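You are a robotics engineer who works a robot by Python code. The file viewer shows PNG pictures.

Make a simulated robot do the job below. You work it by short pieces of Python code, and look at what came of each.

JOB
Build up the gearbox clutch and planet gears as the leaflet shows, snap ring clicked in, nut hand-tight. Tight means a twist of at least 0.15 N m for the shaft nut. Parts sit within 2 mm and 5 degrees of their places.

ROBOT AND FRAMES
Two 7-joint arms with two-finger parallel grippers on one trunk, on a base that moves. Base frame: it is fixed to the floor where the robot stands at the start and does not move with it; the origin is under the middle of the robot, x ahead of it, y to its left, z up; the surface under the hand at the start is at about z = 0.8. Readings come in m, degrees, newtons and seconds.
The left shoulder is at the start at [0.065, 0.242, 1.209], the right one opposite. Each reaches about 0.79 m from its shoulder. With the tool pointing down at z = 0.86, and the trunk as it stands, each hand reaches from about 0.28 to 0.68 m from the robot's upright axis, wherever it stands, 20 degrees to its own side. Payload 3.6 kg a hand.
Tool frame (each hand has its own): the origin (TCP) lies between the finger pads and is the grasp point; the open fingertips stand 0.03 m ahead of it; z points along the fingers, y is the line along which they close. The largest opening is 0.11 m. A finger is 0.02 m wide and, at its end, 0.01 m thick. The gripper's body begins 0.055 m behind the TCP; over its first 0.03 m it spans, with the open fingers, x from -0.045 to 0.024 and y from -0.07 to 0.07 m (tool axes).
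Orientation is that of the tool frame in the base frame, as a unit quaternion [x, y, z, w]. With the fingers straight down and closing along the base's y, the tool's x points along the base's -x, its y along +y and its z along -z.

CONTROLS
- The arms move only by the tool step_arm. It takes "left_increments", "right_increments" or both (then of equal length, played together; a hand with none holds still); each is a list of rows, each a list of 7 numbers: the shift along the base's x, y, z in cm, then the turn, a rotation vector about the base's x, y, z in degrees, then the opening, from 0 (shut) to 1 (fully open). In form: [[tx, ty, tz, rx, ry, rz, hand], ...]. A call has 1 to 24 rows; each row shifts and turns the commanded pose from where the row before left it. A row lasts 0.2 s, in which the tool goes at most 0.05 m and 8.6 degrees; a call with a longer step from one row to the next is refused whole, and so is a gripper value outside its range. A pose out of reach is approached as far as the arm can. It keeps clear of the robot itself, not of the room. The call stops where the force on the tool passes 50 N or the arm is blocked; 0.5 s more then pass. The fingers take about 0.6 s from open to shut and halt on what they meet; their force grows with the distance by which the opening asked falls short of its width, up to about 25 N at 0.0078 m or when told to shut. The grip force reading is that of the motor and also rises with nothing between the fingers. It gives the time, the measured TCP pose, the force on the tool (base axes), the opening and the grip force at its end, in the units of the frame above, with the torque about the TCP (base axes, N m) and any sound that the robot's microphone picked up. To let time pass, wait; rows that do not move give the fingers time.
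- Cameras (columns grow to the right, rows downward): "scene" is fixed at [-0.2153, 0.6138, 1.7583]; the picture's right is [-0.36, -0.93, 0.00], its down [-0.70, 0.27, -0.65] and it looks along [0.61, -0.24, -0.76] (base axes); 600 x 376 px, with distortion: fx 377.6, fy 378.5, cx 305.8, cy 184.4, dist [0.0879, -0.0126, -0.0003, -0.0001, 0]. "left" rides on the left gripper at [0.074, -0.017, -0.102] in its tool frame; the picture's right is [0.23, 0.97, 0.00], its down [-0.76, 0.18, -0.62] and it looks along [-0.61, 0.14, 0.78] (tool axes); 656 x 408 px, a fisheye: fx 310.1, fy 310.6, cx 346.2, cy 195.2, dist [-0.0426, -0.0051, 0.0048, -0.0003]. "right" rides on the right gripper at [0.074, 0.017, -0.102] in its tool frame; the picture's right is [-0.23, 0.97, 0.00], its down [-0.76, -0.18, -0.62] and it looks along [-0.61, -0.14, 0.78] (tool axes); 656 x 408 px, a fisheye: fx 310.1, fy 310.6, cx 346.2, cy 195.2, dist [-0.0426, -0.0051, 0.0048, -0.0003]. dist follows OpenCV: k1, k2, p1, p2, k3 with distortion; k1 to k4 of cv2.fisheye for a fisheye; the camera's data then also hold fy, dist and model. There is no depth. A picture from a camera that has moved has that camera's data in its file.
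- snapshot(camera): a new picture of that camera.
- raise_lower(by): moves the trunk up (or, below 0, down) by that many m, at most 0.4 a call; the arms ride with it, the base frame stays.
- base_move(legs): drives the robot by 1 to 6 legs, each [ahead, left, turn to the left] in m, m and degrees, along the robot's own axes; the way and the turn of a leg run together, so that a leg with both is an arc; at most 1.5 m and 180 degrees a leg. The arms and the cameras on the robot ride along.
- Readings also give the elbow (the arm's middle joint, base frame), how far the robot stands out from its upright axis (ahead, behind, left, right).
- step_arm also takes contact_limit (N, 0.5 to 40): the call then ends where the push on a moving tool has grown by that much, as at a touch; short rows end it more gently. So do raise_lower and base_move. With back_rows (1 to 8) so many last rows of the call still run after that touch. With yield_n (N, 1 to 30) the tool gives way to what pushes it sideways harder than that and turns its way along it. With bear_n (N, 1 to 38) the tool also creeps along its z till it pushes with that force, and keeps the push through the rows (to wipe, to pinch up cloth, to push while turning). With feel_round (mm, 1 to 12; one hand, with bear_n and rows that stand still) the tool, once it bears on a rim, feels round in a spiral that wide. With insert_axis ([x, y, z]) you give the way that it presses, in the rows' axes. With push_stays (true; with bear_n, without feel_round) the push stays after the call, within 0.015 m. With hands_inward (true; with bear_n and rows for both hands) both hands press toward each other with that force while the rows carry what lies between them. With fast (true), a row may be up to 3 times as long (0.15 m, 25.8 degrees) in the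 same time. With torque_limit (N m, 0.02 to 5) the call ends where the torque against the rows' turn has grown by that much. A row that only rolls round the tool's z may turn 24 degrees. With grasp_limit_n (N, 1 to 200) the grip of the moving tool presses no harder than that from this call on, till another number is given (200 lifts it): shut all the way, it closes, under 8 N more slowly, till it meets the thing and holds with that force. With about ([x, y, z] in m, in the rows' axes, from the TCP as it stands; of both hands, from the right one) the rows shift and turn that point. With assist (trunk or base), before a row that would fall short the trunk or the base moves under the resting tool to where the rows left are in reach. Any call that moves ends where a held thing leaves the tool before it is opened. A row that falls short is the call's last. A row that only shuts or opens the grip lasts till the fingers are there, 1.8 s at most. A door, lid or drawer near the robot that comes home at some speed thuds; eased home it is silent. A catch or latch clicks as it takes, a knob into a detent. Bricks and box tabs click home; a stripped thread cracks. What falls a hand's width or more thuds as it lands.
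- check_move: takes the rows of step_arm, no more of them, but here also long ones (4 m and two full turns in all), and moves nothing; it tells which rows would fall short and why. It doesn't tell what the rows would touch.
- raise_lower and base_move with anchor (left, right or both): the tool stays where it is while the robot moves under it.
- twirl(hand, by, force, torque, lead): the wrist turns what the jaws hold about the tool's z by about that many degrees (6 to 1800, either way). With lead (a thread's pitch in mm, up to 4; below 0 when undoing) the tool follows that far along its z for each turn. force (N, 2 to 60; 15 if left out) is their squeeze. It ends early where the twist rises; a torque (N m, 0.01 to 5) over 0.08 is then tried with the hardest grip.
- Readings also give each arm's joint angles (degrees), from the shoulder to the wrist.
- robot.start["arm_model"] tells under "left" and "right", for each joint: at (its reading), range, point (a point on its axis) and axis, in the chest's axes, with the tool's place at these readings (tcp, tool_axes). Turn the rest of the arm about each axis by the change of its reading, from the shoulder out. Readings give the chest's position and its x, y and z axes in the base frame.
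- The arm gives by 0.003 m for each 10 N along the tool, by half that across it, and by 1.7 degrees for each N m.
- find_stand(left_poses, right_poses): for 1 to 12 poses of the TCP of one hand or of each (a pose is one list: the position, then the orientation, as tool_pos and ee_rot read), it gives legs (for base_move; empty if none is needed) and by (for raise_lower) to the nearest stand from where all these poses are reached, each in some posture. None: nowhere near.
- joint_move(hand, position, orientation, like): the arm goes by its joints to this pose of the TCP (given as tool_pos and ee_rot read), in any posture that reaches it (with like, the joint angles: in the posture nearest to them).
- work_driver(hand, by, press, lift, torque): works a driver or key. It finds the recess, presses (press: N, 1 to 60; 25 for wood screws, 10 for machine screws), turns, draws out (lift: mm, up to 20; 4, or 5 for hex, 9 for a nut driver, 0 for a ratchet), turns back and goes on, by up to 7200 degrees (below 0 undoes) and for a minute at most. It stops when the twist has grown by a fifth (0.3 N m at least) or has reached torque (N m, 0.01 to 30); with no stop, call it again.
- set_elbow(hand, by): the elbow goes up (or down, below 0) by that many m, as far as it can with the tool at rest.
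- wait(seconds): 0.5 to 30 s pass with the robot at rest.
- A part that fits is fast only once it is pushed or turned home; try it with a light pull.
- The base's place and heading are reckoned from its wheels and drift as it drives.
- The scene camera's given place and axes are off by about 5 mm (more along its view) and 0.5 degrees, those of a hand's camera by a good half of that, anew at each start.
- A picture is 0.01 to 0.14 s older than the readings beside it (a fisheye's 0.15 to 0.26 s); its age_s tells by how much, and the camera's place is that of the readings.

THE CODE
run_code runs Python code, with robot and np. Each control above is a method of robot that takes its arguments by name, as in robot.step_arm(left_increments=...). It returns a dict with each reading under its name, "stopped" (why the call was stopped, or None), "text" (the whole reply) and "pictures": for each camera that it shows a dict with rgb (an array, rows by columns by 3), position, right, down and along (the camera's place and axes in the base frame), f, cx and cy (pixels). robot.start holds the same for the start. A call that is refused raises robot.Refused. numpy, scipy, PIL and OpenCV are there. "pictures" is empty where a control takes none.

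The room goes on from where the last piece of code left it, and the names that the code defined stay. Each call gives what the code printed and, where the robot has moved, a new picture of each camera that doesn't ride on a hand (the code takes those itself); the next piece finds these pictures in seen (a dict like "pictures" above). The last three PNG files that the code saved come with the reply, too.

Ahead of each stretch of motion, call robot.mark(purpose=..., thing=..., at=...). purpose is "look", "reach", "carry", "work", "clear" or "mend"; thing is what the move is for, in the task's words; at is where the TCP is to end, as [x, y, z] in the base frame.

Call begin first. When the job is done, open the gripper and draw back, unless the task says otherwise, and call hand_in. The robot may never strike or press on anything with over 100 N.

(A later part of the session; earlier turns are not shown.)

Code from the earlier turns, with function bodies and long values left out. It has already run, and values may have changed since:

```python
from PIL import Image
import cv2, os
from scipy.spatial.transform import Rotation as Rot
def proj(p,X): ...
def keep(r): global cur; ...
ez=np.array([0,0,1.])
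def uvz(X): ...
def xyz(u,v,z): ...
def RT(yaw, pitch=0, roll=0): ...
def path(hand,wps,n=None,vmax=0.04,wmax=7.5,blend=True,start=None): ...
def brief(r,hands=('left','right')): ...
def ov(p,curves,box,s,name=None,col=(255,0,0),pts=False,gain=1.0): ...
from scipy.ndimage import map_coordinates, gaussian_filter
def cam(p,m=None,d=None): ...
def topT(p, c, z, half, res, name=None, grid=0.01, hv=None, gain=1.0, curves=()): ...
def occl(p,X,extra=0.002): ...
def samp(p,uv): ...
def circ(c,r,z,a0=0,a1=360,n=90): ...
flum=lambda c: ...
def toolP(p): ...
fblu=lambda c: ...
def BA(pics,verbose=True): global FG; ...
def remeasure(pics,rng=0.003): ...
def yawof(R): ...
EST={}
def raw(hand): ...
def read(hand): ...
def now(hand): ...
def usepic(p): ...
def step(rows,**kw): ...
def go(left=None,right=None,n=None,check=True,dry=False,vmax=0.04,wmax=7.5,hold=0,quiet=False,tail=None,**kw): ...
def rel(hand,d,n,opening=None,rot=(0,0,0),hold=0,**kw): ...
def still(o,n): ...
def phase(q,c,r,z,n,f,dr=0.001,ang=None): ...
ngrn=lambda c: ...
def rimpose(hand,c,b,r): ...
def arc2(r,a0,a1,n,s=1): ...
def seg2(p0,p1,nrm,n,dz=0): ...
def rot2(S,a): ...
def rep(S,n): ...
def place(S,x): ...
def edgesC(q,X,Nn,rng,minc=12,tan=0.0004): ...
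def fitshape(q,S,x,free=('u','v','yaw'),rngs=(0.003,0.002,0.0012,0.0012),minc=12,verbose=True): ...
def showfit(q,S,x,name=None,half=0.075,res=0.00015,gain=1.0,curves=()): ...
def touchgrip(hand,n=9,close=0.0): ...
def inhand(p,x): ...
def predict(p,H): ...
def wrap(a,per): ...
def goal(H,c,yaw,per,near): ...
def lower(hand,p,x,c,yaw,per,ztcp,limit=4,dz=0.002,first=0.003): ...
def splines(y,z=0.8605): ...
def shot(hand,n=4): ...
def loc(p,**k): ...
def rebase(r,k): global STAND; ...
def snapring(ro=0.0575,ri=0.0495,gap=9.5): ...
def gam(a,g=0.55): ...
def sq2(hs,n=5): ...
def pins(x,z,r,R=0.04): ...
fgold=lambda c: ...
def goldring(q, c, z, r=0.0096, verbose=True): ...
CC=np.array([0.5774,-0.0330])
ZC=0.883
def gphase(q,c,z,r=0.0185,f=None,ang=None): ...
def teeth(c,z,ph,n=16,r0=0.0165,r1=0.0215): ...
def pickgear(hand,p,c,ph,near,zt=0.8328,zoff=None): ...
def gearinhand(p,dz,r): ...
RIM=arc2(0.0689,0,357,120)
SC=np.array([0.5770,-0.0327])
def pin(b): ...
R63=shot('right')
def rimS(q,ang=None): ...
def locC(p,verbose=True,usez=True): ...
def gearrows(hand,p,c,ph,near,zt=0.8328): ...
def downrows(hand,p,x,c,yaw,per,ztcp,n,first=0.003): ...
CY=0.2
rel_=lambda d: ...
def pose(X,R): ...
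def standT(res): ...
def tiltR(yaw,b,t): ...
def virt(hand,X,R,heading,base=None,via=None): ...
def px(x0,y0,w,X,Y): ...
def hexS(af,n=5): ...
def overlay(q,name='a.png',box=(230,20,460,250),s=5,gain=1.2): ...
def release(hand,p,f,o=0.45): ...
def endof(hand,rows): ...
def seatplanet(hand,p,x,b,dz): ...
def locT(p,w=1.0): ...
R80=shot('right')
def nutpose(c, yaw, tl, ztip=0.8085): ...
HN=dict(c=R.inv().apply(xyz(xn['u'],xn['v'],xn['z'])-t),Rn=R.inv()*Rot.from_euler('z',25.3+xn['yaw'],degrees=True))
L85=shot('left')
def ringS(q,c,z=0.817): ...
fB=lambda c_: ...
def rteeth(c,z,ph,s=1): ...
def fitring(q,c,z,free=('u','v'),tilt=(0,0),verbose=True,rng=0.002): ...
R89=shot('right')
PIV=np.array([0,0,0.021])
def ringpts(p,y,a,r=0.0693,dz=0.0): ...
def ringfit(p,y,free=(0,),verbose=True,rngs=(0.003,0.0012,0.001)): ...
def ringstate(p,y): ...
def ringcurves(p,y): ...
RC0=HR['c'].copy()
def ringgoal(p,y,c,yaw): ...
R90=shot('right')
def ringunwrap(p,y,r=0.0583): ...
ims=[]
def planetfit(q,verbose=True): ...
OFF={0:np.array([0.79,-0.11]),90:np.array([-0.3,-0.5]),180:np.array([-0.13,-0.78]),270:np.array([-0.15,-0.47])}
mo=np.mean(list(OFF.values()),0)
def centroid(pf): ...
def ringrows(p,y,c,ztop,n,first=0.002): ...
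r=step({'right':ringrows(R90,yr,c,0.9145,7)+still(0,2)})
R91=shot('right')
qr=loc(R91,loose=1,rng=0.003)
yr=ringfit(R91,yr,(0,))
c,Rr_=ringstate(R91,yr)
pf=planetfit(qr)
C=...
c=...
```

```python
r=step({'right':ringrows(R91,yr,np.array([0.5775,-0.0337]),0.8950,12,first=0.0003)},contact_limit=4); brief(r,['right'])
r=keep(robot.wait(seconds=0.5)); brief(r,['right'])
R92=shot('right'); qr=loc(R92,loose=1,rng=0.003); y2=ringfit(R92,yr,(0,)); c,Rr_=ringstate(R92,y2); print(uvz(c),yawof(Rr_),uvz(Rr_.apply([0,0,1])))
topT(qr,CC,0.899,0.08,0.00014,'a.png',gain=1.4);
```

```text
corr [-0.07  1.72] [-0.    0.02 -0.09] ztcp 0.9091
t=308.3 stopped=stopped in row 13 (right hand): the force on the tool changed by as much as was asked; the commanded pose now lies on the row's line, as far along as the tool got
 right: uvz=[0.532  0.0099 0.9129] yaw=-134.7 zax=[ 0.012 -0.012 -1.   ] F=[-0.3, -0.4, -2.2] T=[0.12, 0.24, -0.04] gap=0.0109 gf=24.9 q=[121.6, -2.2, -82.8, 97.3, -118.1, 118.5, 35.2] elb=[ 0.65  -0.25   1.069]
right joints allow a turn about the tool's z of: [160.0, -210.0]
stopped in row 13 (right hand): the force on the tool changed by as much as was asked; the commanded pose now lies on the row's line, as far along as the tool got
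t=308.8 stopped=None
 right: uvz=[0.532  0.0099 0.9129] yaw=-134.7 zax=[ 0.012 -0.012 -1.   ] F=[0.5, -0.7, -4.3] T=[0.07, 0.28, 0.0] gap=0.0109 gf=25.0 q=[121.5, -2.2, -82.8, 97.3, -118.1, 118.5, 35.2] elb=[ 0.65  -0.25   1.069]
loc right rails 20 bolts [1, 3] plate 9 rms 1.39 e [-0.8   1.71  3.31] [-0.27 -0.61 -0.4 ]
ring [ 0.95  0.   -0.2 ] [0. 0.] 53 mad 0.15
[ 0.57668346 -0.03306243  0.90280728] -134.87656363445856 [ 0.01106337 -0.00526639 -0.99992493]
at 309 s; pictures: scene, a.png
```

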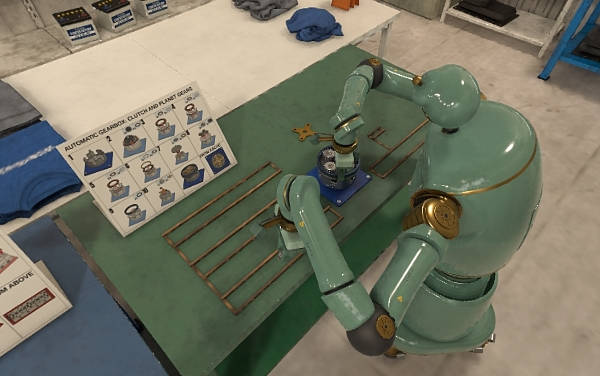

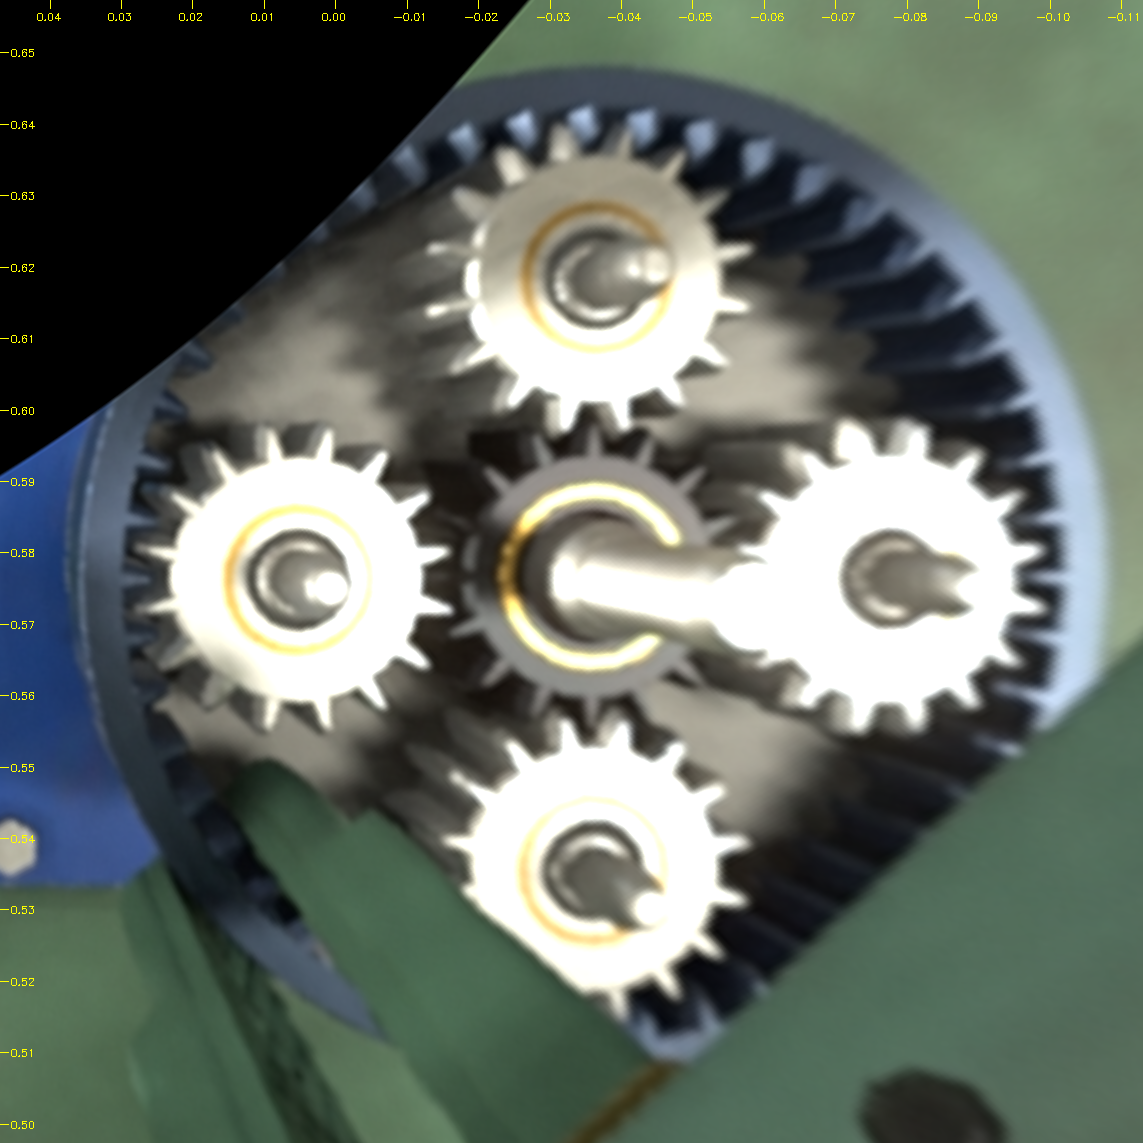

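```python
R92['d']=None; EST.pop('right',None); t=now('right')[0]
robot.mark(purpose='clear',thing='ring gear',at=list(map(float,t*[1,1,0]+ez*0.966)))
o=0.137
r=step({'right':[[0,0,-0.15,0,0,0,0],[0,0,0,0,0,0,o],[0,0,0.3,0,0,0,o],[0,0,0.8,0,0,0,o],[0,0,1.2,0,0,0,o],[0,0,1.6,0,0,0,0.2],[0,0,1.6,0,0,0,0.3]]+still(0.3,2)}); brief(r,['right'])
R93=shot('right'); qr=loc(R93,loose=1,rng=0.003)
xr=fitring(qr,CC,0.898,free=('u','v','z','a','b')); pf=planetfit(qr)
topT(qr,CC,0.898,0.08,0.00014,'a.png',gain=1.3,curves=[circ([xr['u'],xr['v']],0.0693,xr['z'])]);
```

```text
t=310.7 stopped=None
 right: uvz=[0.5332 0.0091 0.9666] yaw=-134.7 zax=[ 0.013 -0.014 -1.   ] F=[-0.2, 0.2, 0.0] T=[0.0, -0.02, 0.0] gap=0.0334 gf=0.1 q=[128.3, -2.4, -79.9, 93.2, -113.8, 122.6, 30.7] elb=[ 0.642 -0.253  1.107]
right joints allow a turn about the tool's z of: [170.0, -200.0]
loc right rails 22 bolts [3] plate 12 rms 0.46 e [-0.43  1.13 -0.08] [ 0.06  0.02 -0.28]
{'a': -0.0156, 'b': -0.0166, 's': 1.0, 'yaw': 0.0, 'u': 0.5779, 'v': -0.0332, 'z': 0.8982} 97 / 141 mad px 0.13
0 [ 0.95 -1.98] 9.74 11.43 1.8
90 [-0.46 -1.31] 9.73 11.47 2.3
270 [-0.39 -2.26] 9.61 11.69 3.2
at 311 s; pictures: scene, a.png
```

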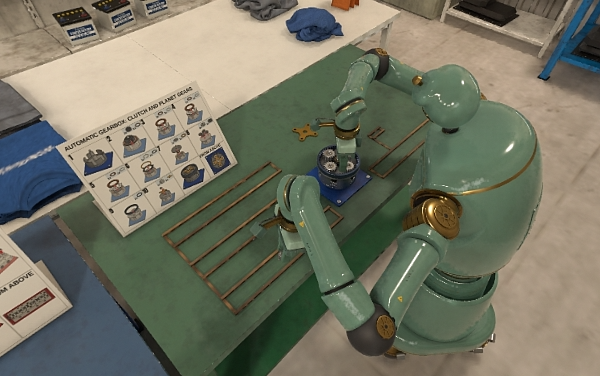

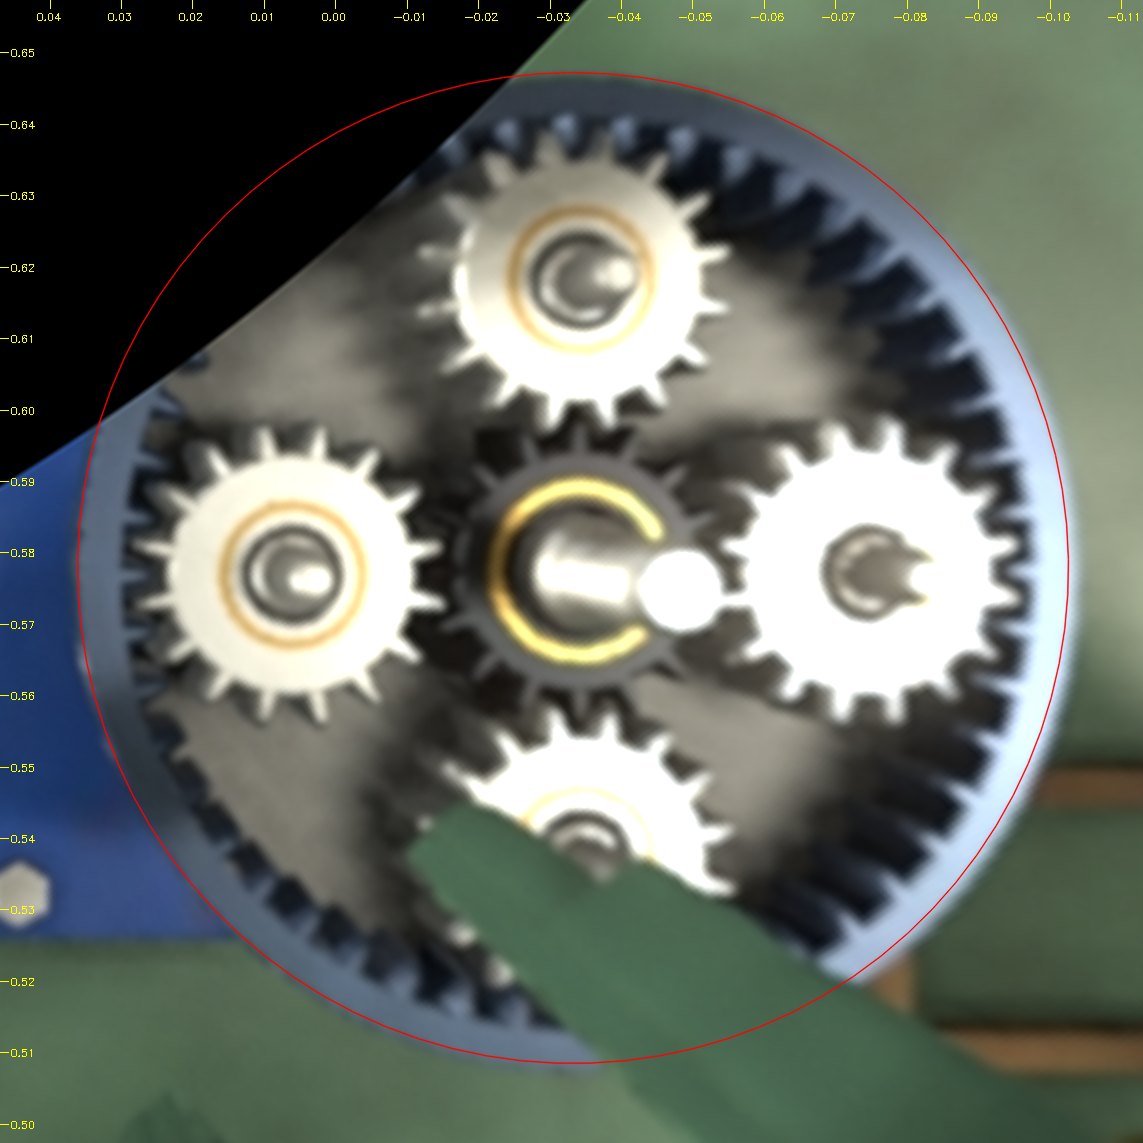

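```python
usepic(R93)
# rough pose of the spider from the earlier close picture
q=cam(R63); topT(q,[0.813,-0.128],0.807,0.065,0.00013,'b.png',gain=1.2)
SP=np.array([0.813,-0.128])
robot.mark(purpose='reach',thing='spider',at=list(map(float,xyz(*SP,0.831))))
r=go(right=[(xyz(0.70,-0.075,0.962),RT(-118),0.48),(xyz(0.80,-0.122,0.905),RT(-107),0.56),(xyz(*SP,0.878),RT(-106),0.56)],hold=2)
R94=shot('right'); qr=loc(R94,loose=1,rng=0.003)
topT(qr,SP,0.807,0.065,0.00013,'a.png',gain=1.2);
```

```text
t=313.5 stopped=None
 right: uvz=[ 0.8132 -0.1306  0.8788] yaw=-106.1 zax=[ 0.005 -0.006 -1.   ] F=[0.2, 0.1, 1.2] T=[-0.03, 0.04, -0.04] gap=0.0613 gf=0.0 q=[122.8, 24.6, -99.1, 75.7, -113.2, 108.7, -38.9] elb=[ 0.686 -0.392  1.064]
right joints allow a turn about the tool's z of: [230.0, -130.0]
loc right rails 0 bolts [1] plate 28 rms 0.3 e [-0.08  0.33  0.03] [-0.01  0.02 -0.06]
at 314 s; pictures: scene, b.png, a.png
```

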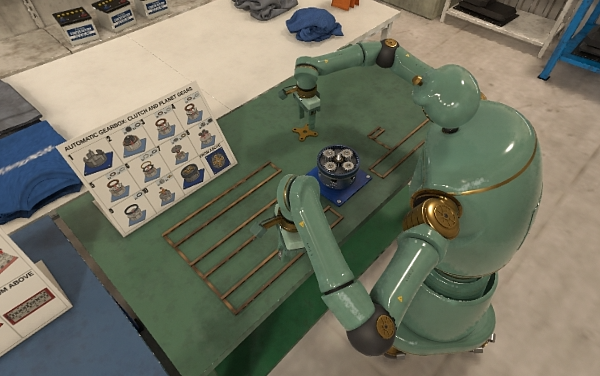

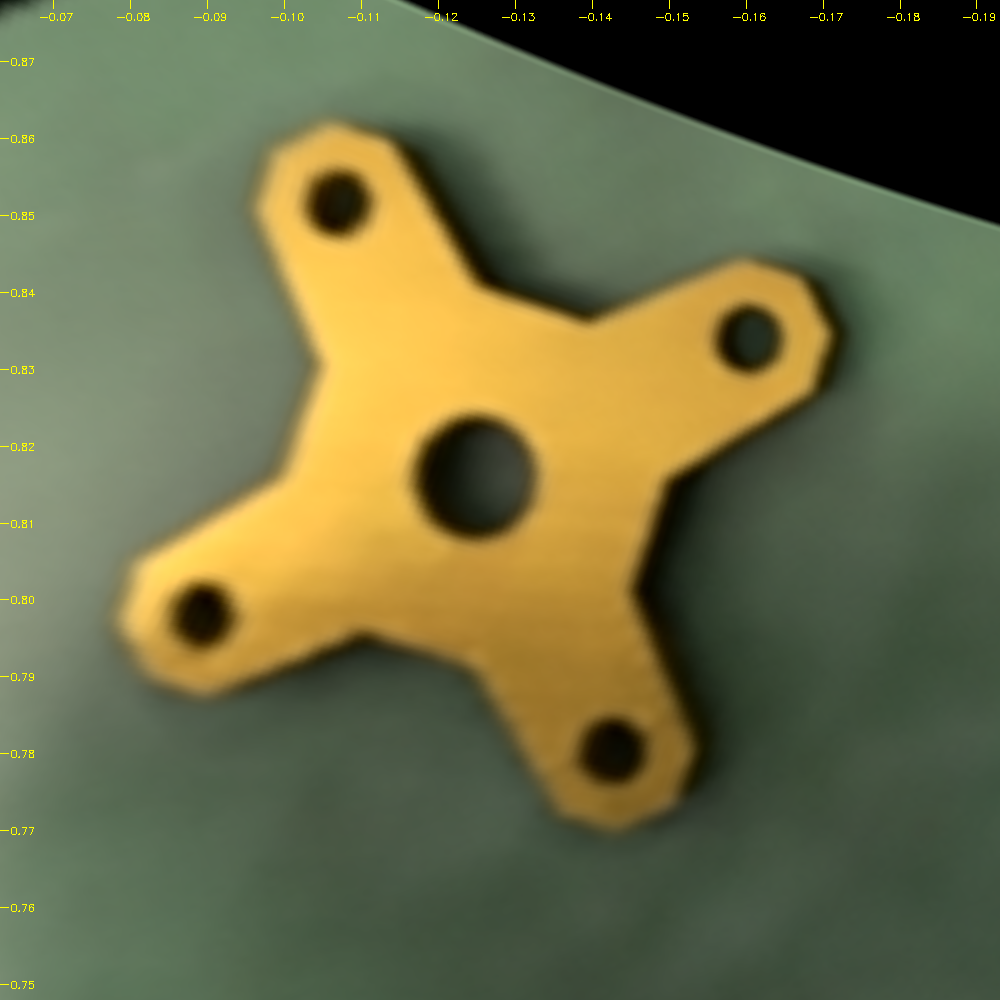

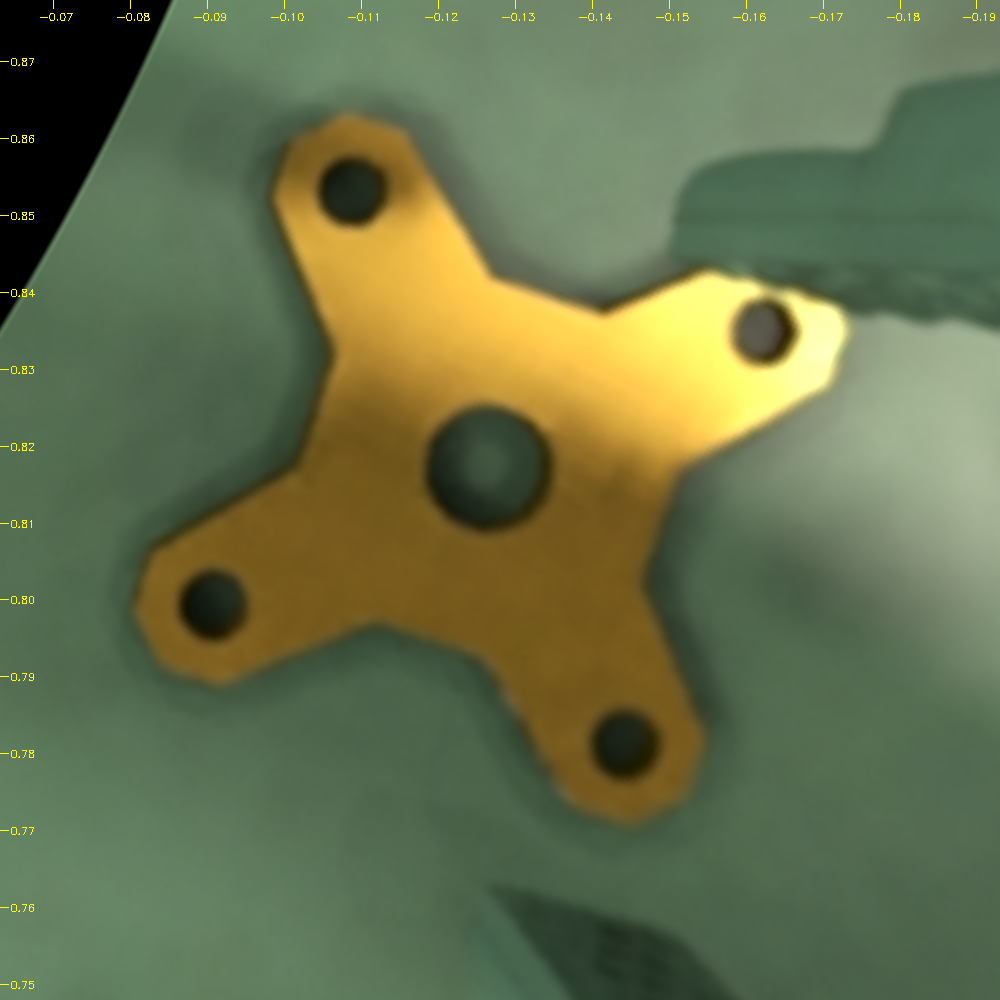

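```python
hole=arc2(0.00445,0,330,12,-1); hole[:,0]+=0.04
SPS=np.vstack([rep(hole,4),arc2(0.0082,0,345,24,-1)])
xs=fitshape(qr,SPS,dict(u=0.8172,v=-0.1266,z=0.8078,yaw=26.4),free=('u','v','yaw','z'),rngs=(0.0015,0.001,0.001))
usepic(R94); SP=np.array([xs['u'],xs['v']]); ys=xs['yaw']-135
r=go(right=[(xyz(*SP,0.855),RT(ys),0.57),(xyz(*SP,0.8345),RT(ys),0.55)],vmax=0.012)
z=touchgrip('right')
R95=shot('right'); qr=cam(R95); print(uvz(toolP(R95)[0]))
xs=fitshape(qr,SPS,xs,free=('u','v','yaw','z'),rngs=(0.002,0.001,0.001)); HSP=inhand(R95,xs); print(HSP)
showfit(qr,SPS,xs,'a.png',half=0.06,res=0.00012,gain=1.2);
```

```text
{'a': 0.0, 'b': 0.0, 's': 1.0, 'yaw': 26.3332, 'u': 0.8171, 'v': -0.1265, 'z': 0.8072} 70 / 72 mad px 0.14
t=315.1 stopped=None
 right: uvz=[ 0.8168 -0.1289  0.8336] yaw=-108.6 zax=[ 0.006 -0.004 -1.   ] F=[-0.4, 0.0, 0.6] T=[0.03, 0.01, 0.01] gap=0.0605 gf=0.1 q=[117.7, 24.5, -99.2, 75.3, -114.8, 104.0, -34.2] elb=[ 0.688 -0.386  1.039]
right joints allow a turn about the tool's z of: [230.0, -140.0]
t=316.9 stopped=stopped in row 6 (right hand): the force on the tool changed by as much as was asked; the commanded pose now lies on the row's line, as far along as the tool got
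 right: uvz=[ 0.8182 -0.1276  0.8315] yaw=-108.5 zax=[ 0.002 -0.004 -1.   ] F=[0.3, -0.2, -0.2] T=[0.02, -0.03, -0.02] gap=0.0605 gf=0.0 q=[116.5, 24.4, -97.8, 75.1, -116.4, 104.9, -34.6] elb=[ 0.689 -0.387  1.035]
right joints allow a turn about the tool's z of: [230.0, -140.0]
stopped in row 6 (right hand): the force on the tool changed by as much as was asked; the commanded pose now lies on the row's line, as far along as the tool got
t=318.0 stopped=None
 right: uvz=[ 0.8187 -0.1286  0.8311] yaw=-108.5 zax=[ 0.002 -0.004 -1.   ] F=[-0.2, 1.1, -0.9] T=[0.01, -0.03, 0.0] gap=0.0497 gf=25.0 q=[116.6, 24.6, -97.8, 75.3, -116.4, 104.9, -34.6] elb=[ 0.69  -0.385  1.037]
right joints allow a turn about the tool's z of: [230.0, -140.0]
[ 0.81832754 -0.12781876  0.83158   ]
{'a': 0.0, 'b': 0.0, 's': 1.0, 'yaw': 26.6276, 'u': 0.8181, 'v': -0.1281, 'z': 0.8089} 61 / 72 mad px 0.22
{'c': array([-0.0002931 , -0.00013293,  0.02270333]), 'dy': np.float64(135.1182979290233)}
at 318 s; pictures: scene, a.png
```

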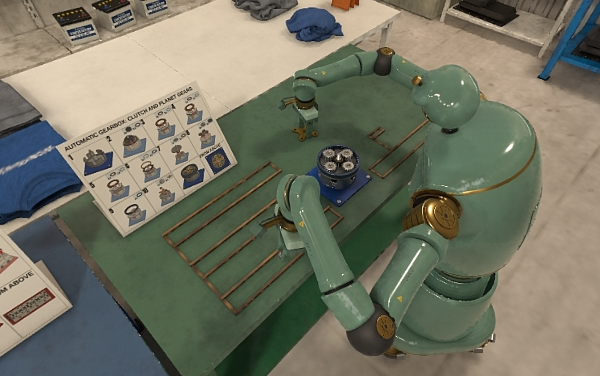

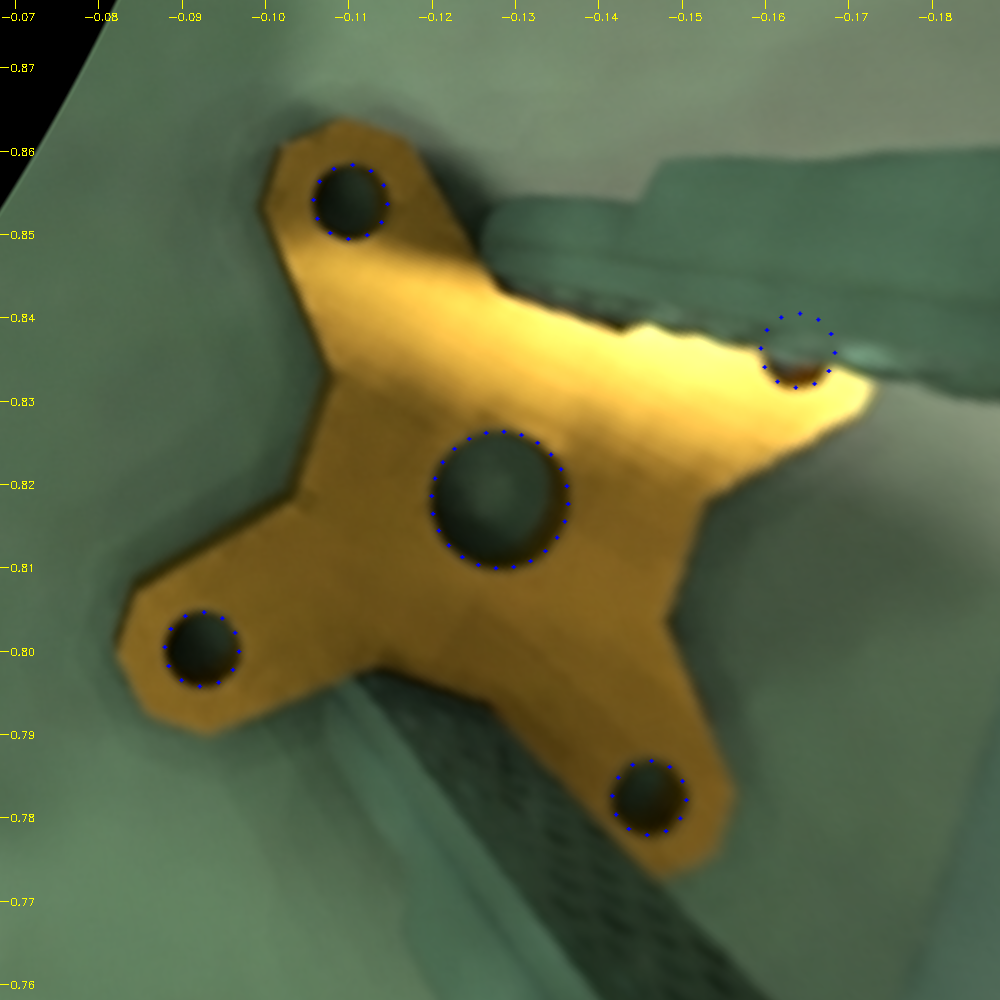

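```python
g,Rg=goal(HSP,CC,CY,90,-135); print(yawof(Rg)); t=now('right')[0]
robot.mark(purpose='carry',thing='spider',at=list(map(float,g+ez*0.926)))
r=go(right=[(t+ez*0.035,None,0)],vmax=0.016,hold=2)
R96=shot('right'); x=fitshape(cam(R96),SPS,predict(R96,HSP),free=('u','v','yaw','z','a','b'),rngs=(0.002,0.001,0.001)); print(predict(R96,HSP))
assert abs(x['z']-predict(R96,HSP)['z'])<0.002 and np.hypot(x['a'],x['b'])<0.06 and r['right_finger_gap']>0.047
r=go(right=[(xyz(0.70,-0.08,0.962),RT(-122),0),(g+ez*0.962,Rg,0)],vmax=0.033,hold=2)
R97=shot('right'); qr=loc(R97,loose=1,rng=0.003); x=fitshape(qr,SPS,predict(R97,HSP),free=('u','v','yaw','z','a','b'),rngs=(0.002,0.001,0.001)); print(predict(R97,HSP))
xr=fitring(qr,CC,0.898)
ov(qr,[circ(SC,0.005,0.9225),circ([xr['u'],xr['v']],0.0693,0.898)]+[circ(pin(b),0.003,0.909) for b in (0,90,180,270)],(220,0,470,250),5,'a.png',gain=1.1);
```

```text
-134.9182979290233
t=319.3 stopped=None
 right: uvz=[ 0.82   -0.1266  0.8658] yaw=-108.5 zax=[ 0.002 -0.004 -1.   ] F=[0.9, -0.2, -1.2] T=[0.0, -0.03, 0.03] gap=0.0497 gf=25.1 q=[120.6, 24.1, -97.9, 74.2, -115.0, 108.6, -37.1] elb=[ 0.688 -0.387  1.057]
right joints allow a turn about the tool's z of: [230.0, -130.0]
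{'a': 0.0041, 'b': -0.009, 's': 1.0, 'yaw': 26.9315, 'u': 0.8184, 'v': -0.1278, 'z': 0.8437} 61 / 72 mad px 0.28
{'u': np.float64(0.8184713814002206), 'v': np.float64(-0.1278857206614427), 'z': np.float64(0.843721373360974), 'yaw': np.float64(26.62756200355122)}
t=321.8 stopped=None
 right: uvz=[ 0.5767 -0.0339  0.9608] yaw=-134.7 zax=[ 0.002  0.002 -1.   ] F=[0.1, 0.8, -1.7] T=[0.0, 0.03, -0.03] gap=0.0497 gf=24.6 q=[127.6, 8.4, -81.5, 99.5, -112.4, 120.7, 26.9] elb=[ 0.663 -0.307  1.103]
right joints allow a turn about the tool's z of: [170.0, -200.0]
loc right rails 22 bolts [1] plate 16 rms 0.31 e [-0.3   0.3  -2.31] [ 0.04  0.08 -0.05]
{'a': 0.0034, 'b': -0.0036, 's': 1.0, 'yaw': 0.2167, 'u': 0.577, 'v': -0.0328, 'z': 0.9368} 60 / 72 mad px 0.26
{'u': np.float64(0.5768810963436629), 'v': np.float64(-0.03287989507293138), 'z': np.float64(0.9367432099124464), 'yaw': np.float64(0.20059979238610026)}
{'a': 0.0, 'b': 0.0, 's': 1.0, 'yaw': 0.0, 'u': 0.5771, 'v': -0.0326, 'z': 0.898} 110 / 155 mad px 0.36
at 322 s; pictures: scene, a.png
```

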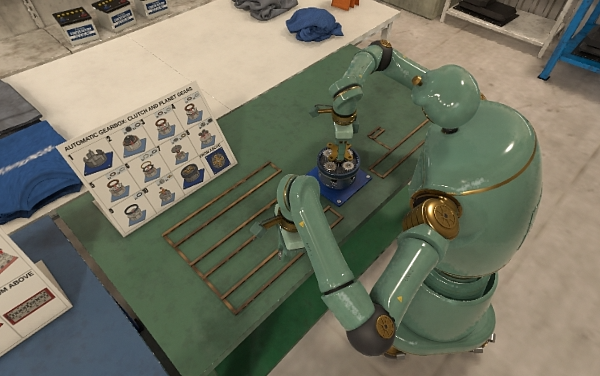

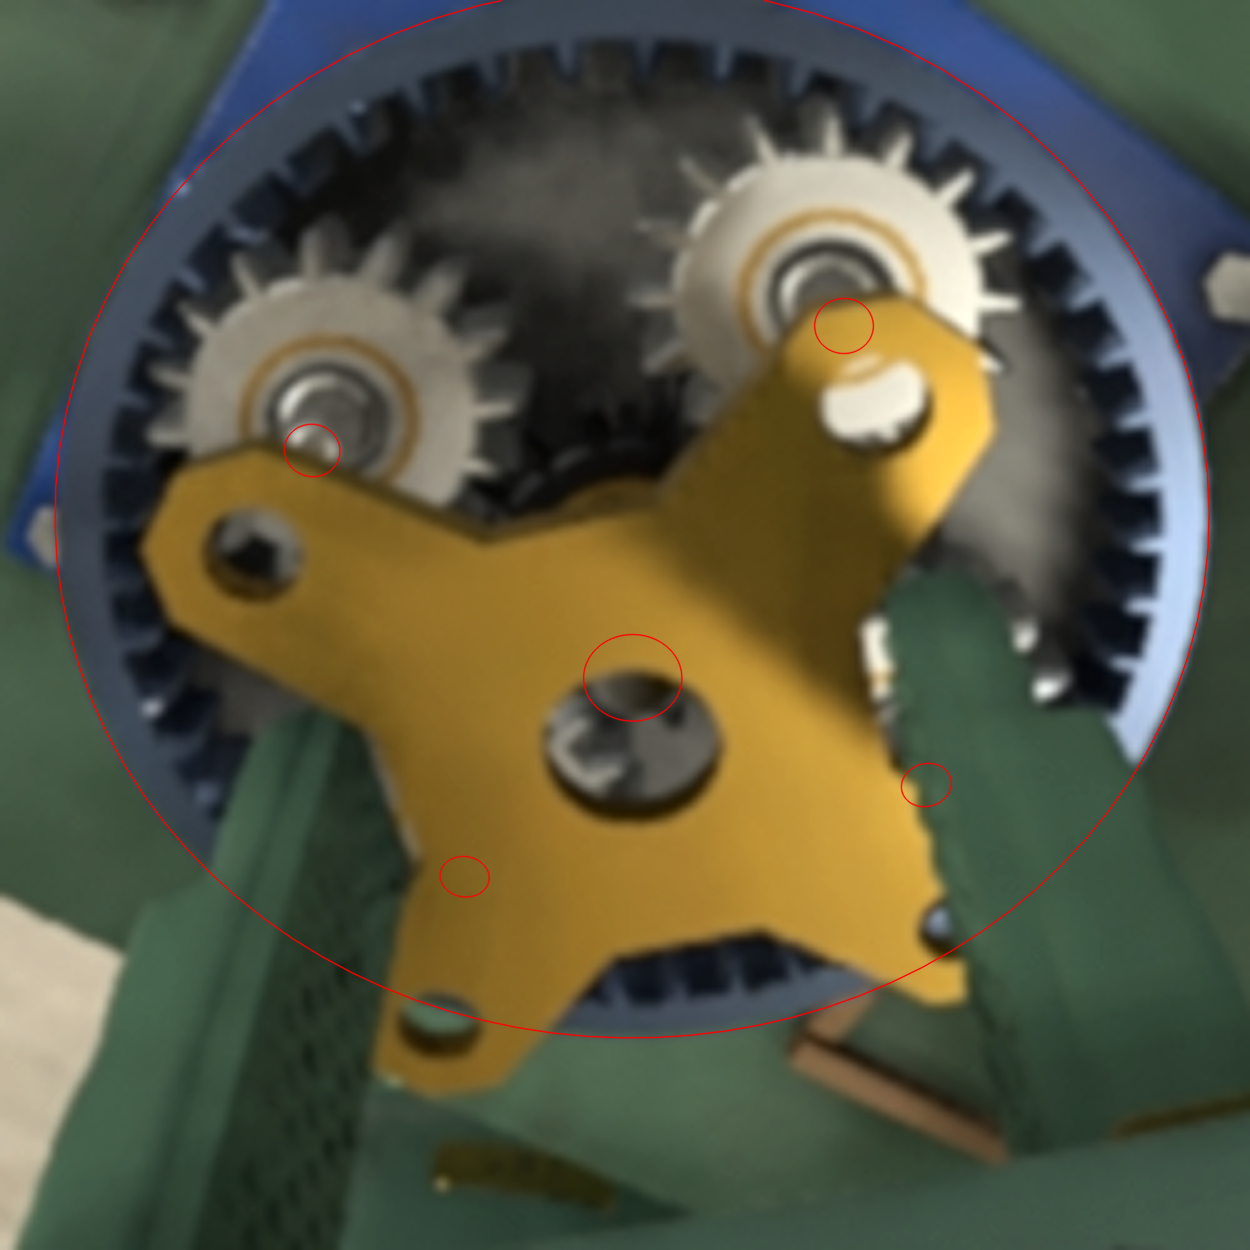

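```python
TC=np.array([0.5772,-0.0329])
r=step({'right':downrows('right',R97,x,TC,CY,90,0.9385,5)+still(0,2)}); brief(r,['right'])
R98=shot('right'); qr=loc(R98,loose=1,rng=0.003); x=fitshape(qr,SPS,predict(R98,HSP),free=('u','v','yaw'),rngs=(0.002,0.001,0.001))
xr=fitring(qr,CC,0.898); xr=fitring(qr,CC,0.898,free=('u','v','z'))
ov(qr,[circ(SC,0.005,0.9225)]+[circ(pin(b),0.003,0.909) for b in (0,90,180,270)],(230,40,450,240),5,'a.png',gain=1.1);
```

```text
corr [ 0.21 -0.04] [-0.04 -0.09 -0.02]
t=323.5 stopped=None
 right: uvz=[ 0.5775 -0.0336  0.9406] yaw=-135.3 zax=[ 0.  0. -1.] F=[-0.2, 0.3, -1.1] T=[0.02, 0.0, 0.03] gap=0.0497 gf=24.8 q=[125.2, 8.7, -82.5, 101.3, -113.7, 118.8, 29.2] elb=[ 0.668 -0.304  1.091]
right joints allow a turn about the tool's z of: [170.0, -200.0]
loc right rails 21 bolts [1] plate 17 rms 0.7 e [-0.84  0.66  0.08] [ 0.1   0.14 -0.28]
{'a': 0.0, 'b': 0.0, 's': 1.0, 'yaw': -0.1522, 'u': 0.5764, 'v': -0.0323, 'z': 0.9163} 60 / 72 mad px 0.3
{'a': 0.0, 'b': 0.0, 's': 1.0, 'yaw': 0.0, 'u': 0.577, 'v': -0.0333, 'z': 0.898} 86 / 156 mad px 0.48
{'a': 0.0, 'b': 0.0, 's': 1.0, 'yaw': 0.0, 'u': 0.5769, 'v': -0.0331, 'z': 0.897} 87 / 156 mad px 0.21
at 324 s; pictures: scene, a.png
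```

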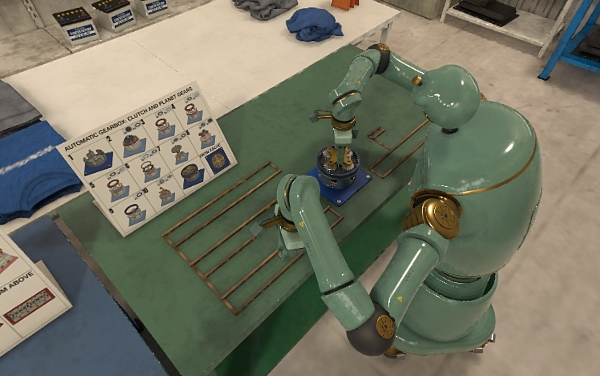

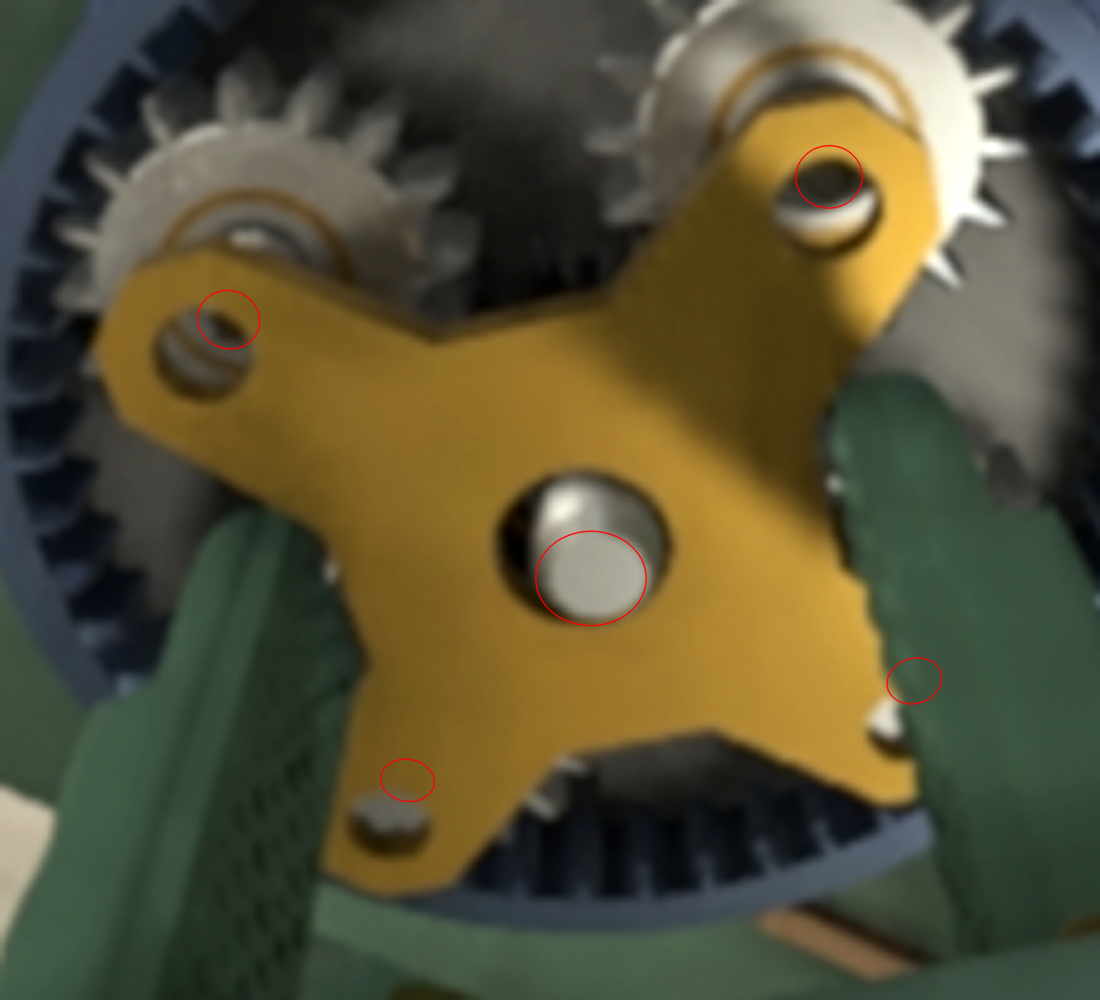

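```python
r=step({'right':downrows('right',R98,x,np.array([0.5772,-0.0330]),CY,90,0.9205,12,first=0.0005)},contact_limit=4); brief(r,['right'])
r=keep(robot.wait(seconds=0.5)); brief(r,['right'])
R99=shot('right'); qr=loc(R99,loose=1,rng=0.003); x=fitshape(qr,SPS,predict(R99,HSP),free=('u','v','yaw','z'),rngs=(0.002,0.001,0.001))
xr=fitring(qr,CC,0.898,free=('u','v','z'))
ov(qr,[circ(SC,0.005,0.9225)]+[circ(pin(b),0.003,0.909) for b in (0,90,180,270)],(230,40,450,240),5,'a.png',gain=1.1);
```

```text
corr [ 0.75 -0.62] [-0.03 -0.17  0.35]
t=326.2 stopped=stopped in row 11 (right hand): the force on the tool changed by as much as was asked; the commanded pose now lies on the row's line, as far along as the tool got
 right: uvz=[ 0.5779 -0.0346  0.9279] yaw=-134.7 zax=[ 0.007 -0.005 -1.   ] F=[0.6, 0.7, -0.9] T=[0.01, -0.04, -0.02] gap=0.0497 gf=25.1 q=[124.1, 8.8, -83.5, 102.2, -114.5, 117.9, 29.7] elb=[ 0.666 -0.304  1.083]
right joints allow a turn about the tool's z of: [170.0, -200.0]
stopped in row 11 (right hand): the force on the tool changed by as much as was asked; the commanded pose now lies on the row's line, as far along as the tool got
t=326.7 stopped=None
 right: uvz=[ 0.5778 -0.0347  0.9279] yaw=-134.7 zax=[ 0.007 -0.005 -1.   ] F=[0.7, 1.3, -1.0] T=[0.01, 0.04, -0.03] gap=0.0497 gf=24.8 q=[124.1, 8.8, -83.5, 102.1, -114.5, 117.9, 29.7] elb=[ 0.666 -0.304  1.083]
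loc right rails 21 bolts [1] plate 14 rms 0.78 e [-0.84  1.27 -0.57] [ 0.09  0.08 -0.2 ]
{'a': 0.0, 'b': 0.0, 's': 1.0, 'yaw': 0.051, 'u': 0.5771, 'v': -0.0334, 'z': 0.9046} 59 / 72 mad px 0.31
{'a': 0.0, 'b': 0.0, 's': 1.0, 'yaw': 0.0, 'u': 0.5769, 'v': -0.0332, 'z': 0.8977} 79 / 157 mad px 0.16
at 327 s; pictures: scene, a.png
```

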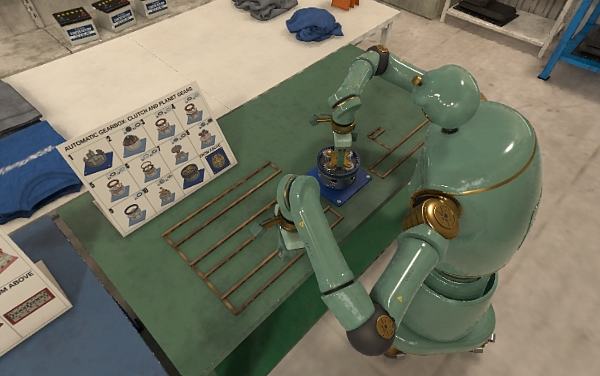

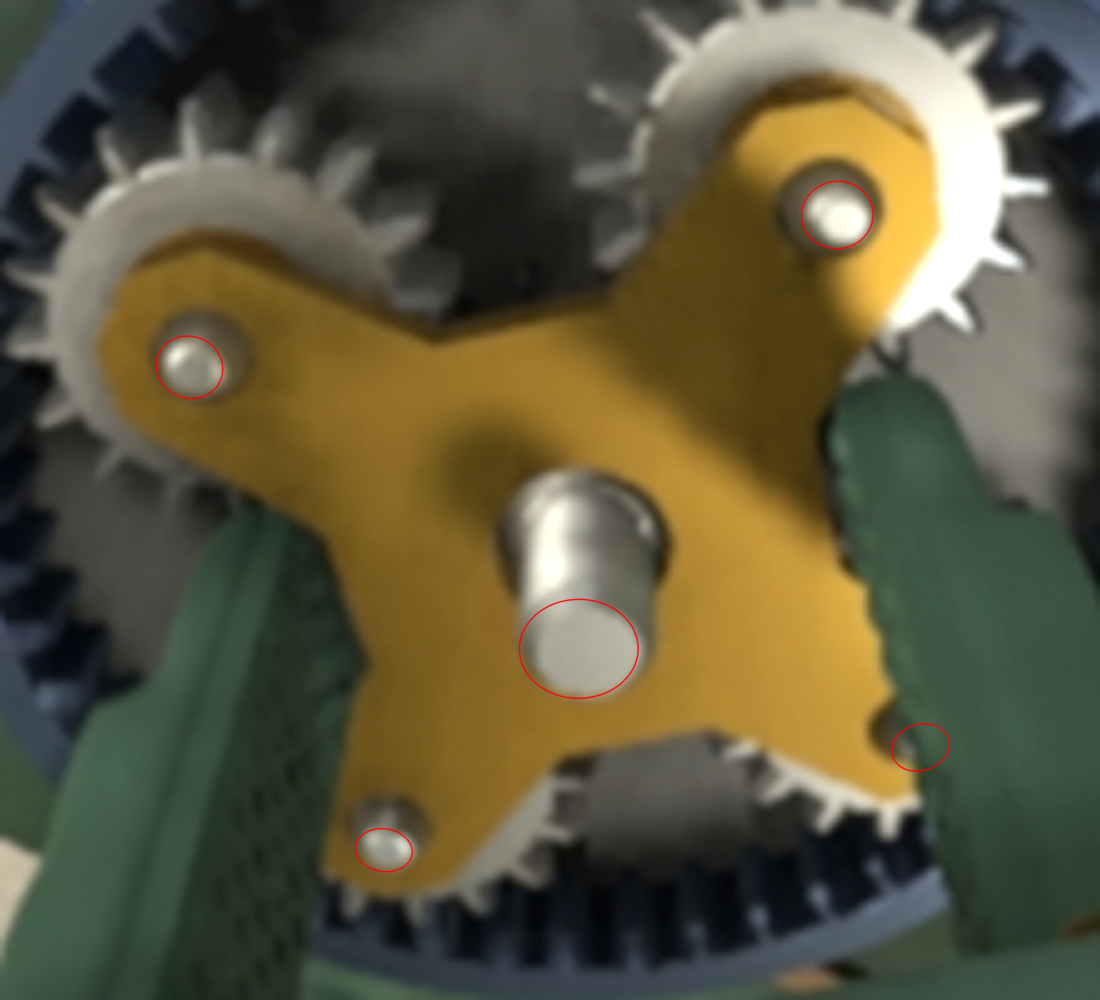

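```python
t=now('right')[0]
robot.mark(purpose='clear',thing='spider',at=list(map(float,xyz(0.56,-0.28,0.93))))
rows=release('right',R99,0,o=0.52); rows[0][2]=-0.18; rows[-1][2]=1.0; rows[-2][2]=1.6
r=step({'right':rows})
usepic(L85)
def nutgoal(c,ztop,yaw):
    Rn=Rot.from_euler('z',25.3+yaw,degrees=True); Rg=Rn*HN['Rn'].inv(); return xyz(c[0],c[1],ztop)-Rg.apply(HN['c']),Rg
print(yawof(nutgoal(SC,0.95,27.5)[1]))
YN=27.5+183-105   # hex angle for a tool yaw of about -105
X,Rg=nutgoal(SC,0.9475,YN); print(uvz(X),yawof(Rg),uvz(Rg.apply([0,0,1])))
robot.mark(purpose='carry',thing='shaft nut',at=list(map(float,nutgoal(SC,0.934,YN)[0])))
Rr=path('right',[(xyz(0.57,-0.17,0.965),RT(-165),0.45),(xyz(0.56,-0.28,0.93),RT(-200),0.4)],10)
Lr=still(0,2)+path('left',[(xyz(0.555,0.03,0.98),Rg,0),(X,Rg,0)],12)+still(0,2); Rr+=still(0.4,len(Lr)-len(Rr))
t=robot.check_move(left_increments=Lr,right_increments=Rr)['text']; print(t); assert 'every row' in t
r=step({'left':Lr,'right':Rr}); brief(r)
L100=shot('left'); R100=shot('right'); ql=loc(L100,loose=2,rng=0.004); qr=loc(R100,loose=1,rng=0.003)
Image.fromarray(cv2.resize(R100['rgb'],None,fx=2,fy=2,interpolation=cv2.INTER_CUBIC)).save('r.png')
ov(ql,[circ(SC,0.005,0.9225),circ(CC,0.0693,0.898)]+[circ(pin(b),0.003,0.909) for b in (0,90,180,270)],(220,0,470,250),5,'a.png',gain=1.1);
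```

```text
177.10737241609252
[ 0.57601011 -0.03658448  0.96695143] -104.8926275839075 [ 0.04733133  0.18477624 -0.9816402 ]
every row is in reach
t=332.6 stopped=None
 left: uvz=[ 0.5753 -0.0352  0.9659] yaw=-105.0 zax=[ 0.051  0.184 -0.982] F=[-0.3, 0.7, 1.2] T=[-0.03, -0.01, 0.02] gap=0.0215 gf=25.5 q=[141.5, 13.0, -94.0, 106.7, 152.3, -115.2, 4.7] elb=[0.453 0.194 1.163]
 right: uvz=[ 0.5632 -0.2801  0.9326] yaw=160.2 zax=[ 0.    -0.004 -1.   ] F=[0.3, -0.4, -0.1] T=[-0.01, 0.0, -0.02] gap=0.0447 gf=0.1 q=[117.4, 53.7, -66.0, 143.7, -110.2, 130.6, 86.4] elb=[ 0.651 -0.542  1.042]
left joints allow a turn about the tool's z of: [200.0, -200.0]
right joints allow a turn about the tool's z of: [100.0, -260.0]
loc left rails 0 bolts [0, 3] plate 16 rms 0.32 e [ 0.44  2.36 -0.14] [ 0.21  0.01 -0.08]
loc right rails 48 bolts [1] plate 24 rms 0.39 e [-2.15  2.76 -1.55] [ 0.06  0.15 -0.2 ]
at 333 s; pictures: scene, r.png, a.png
```

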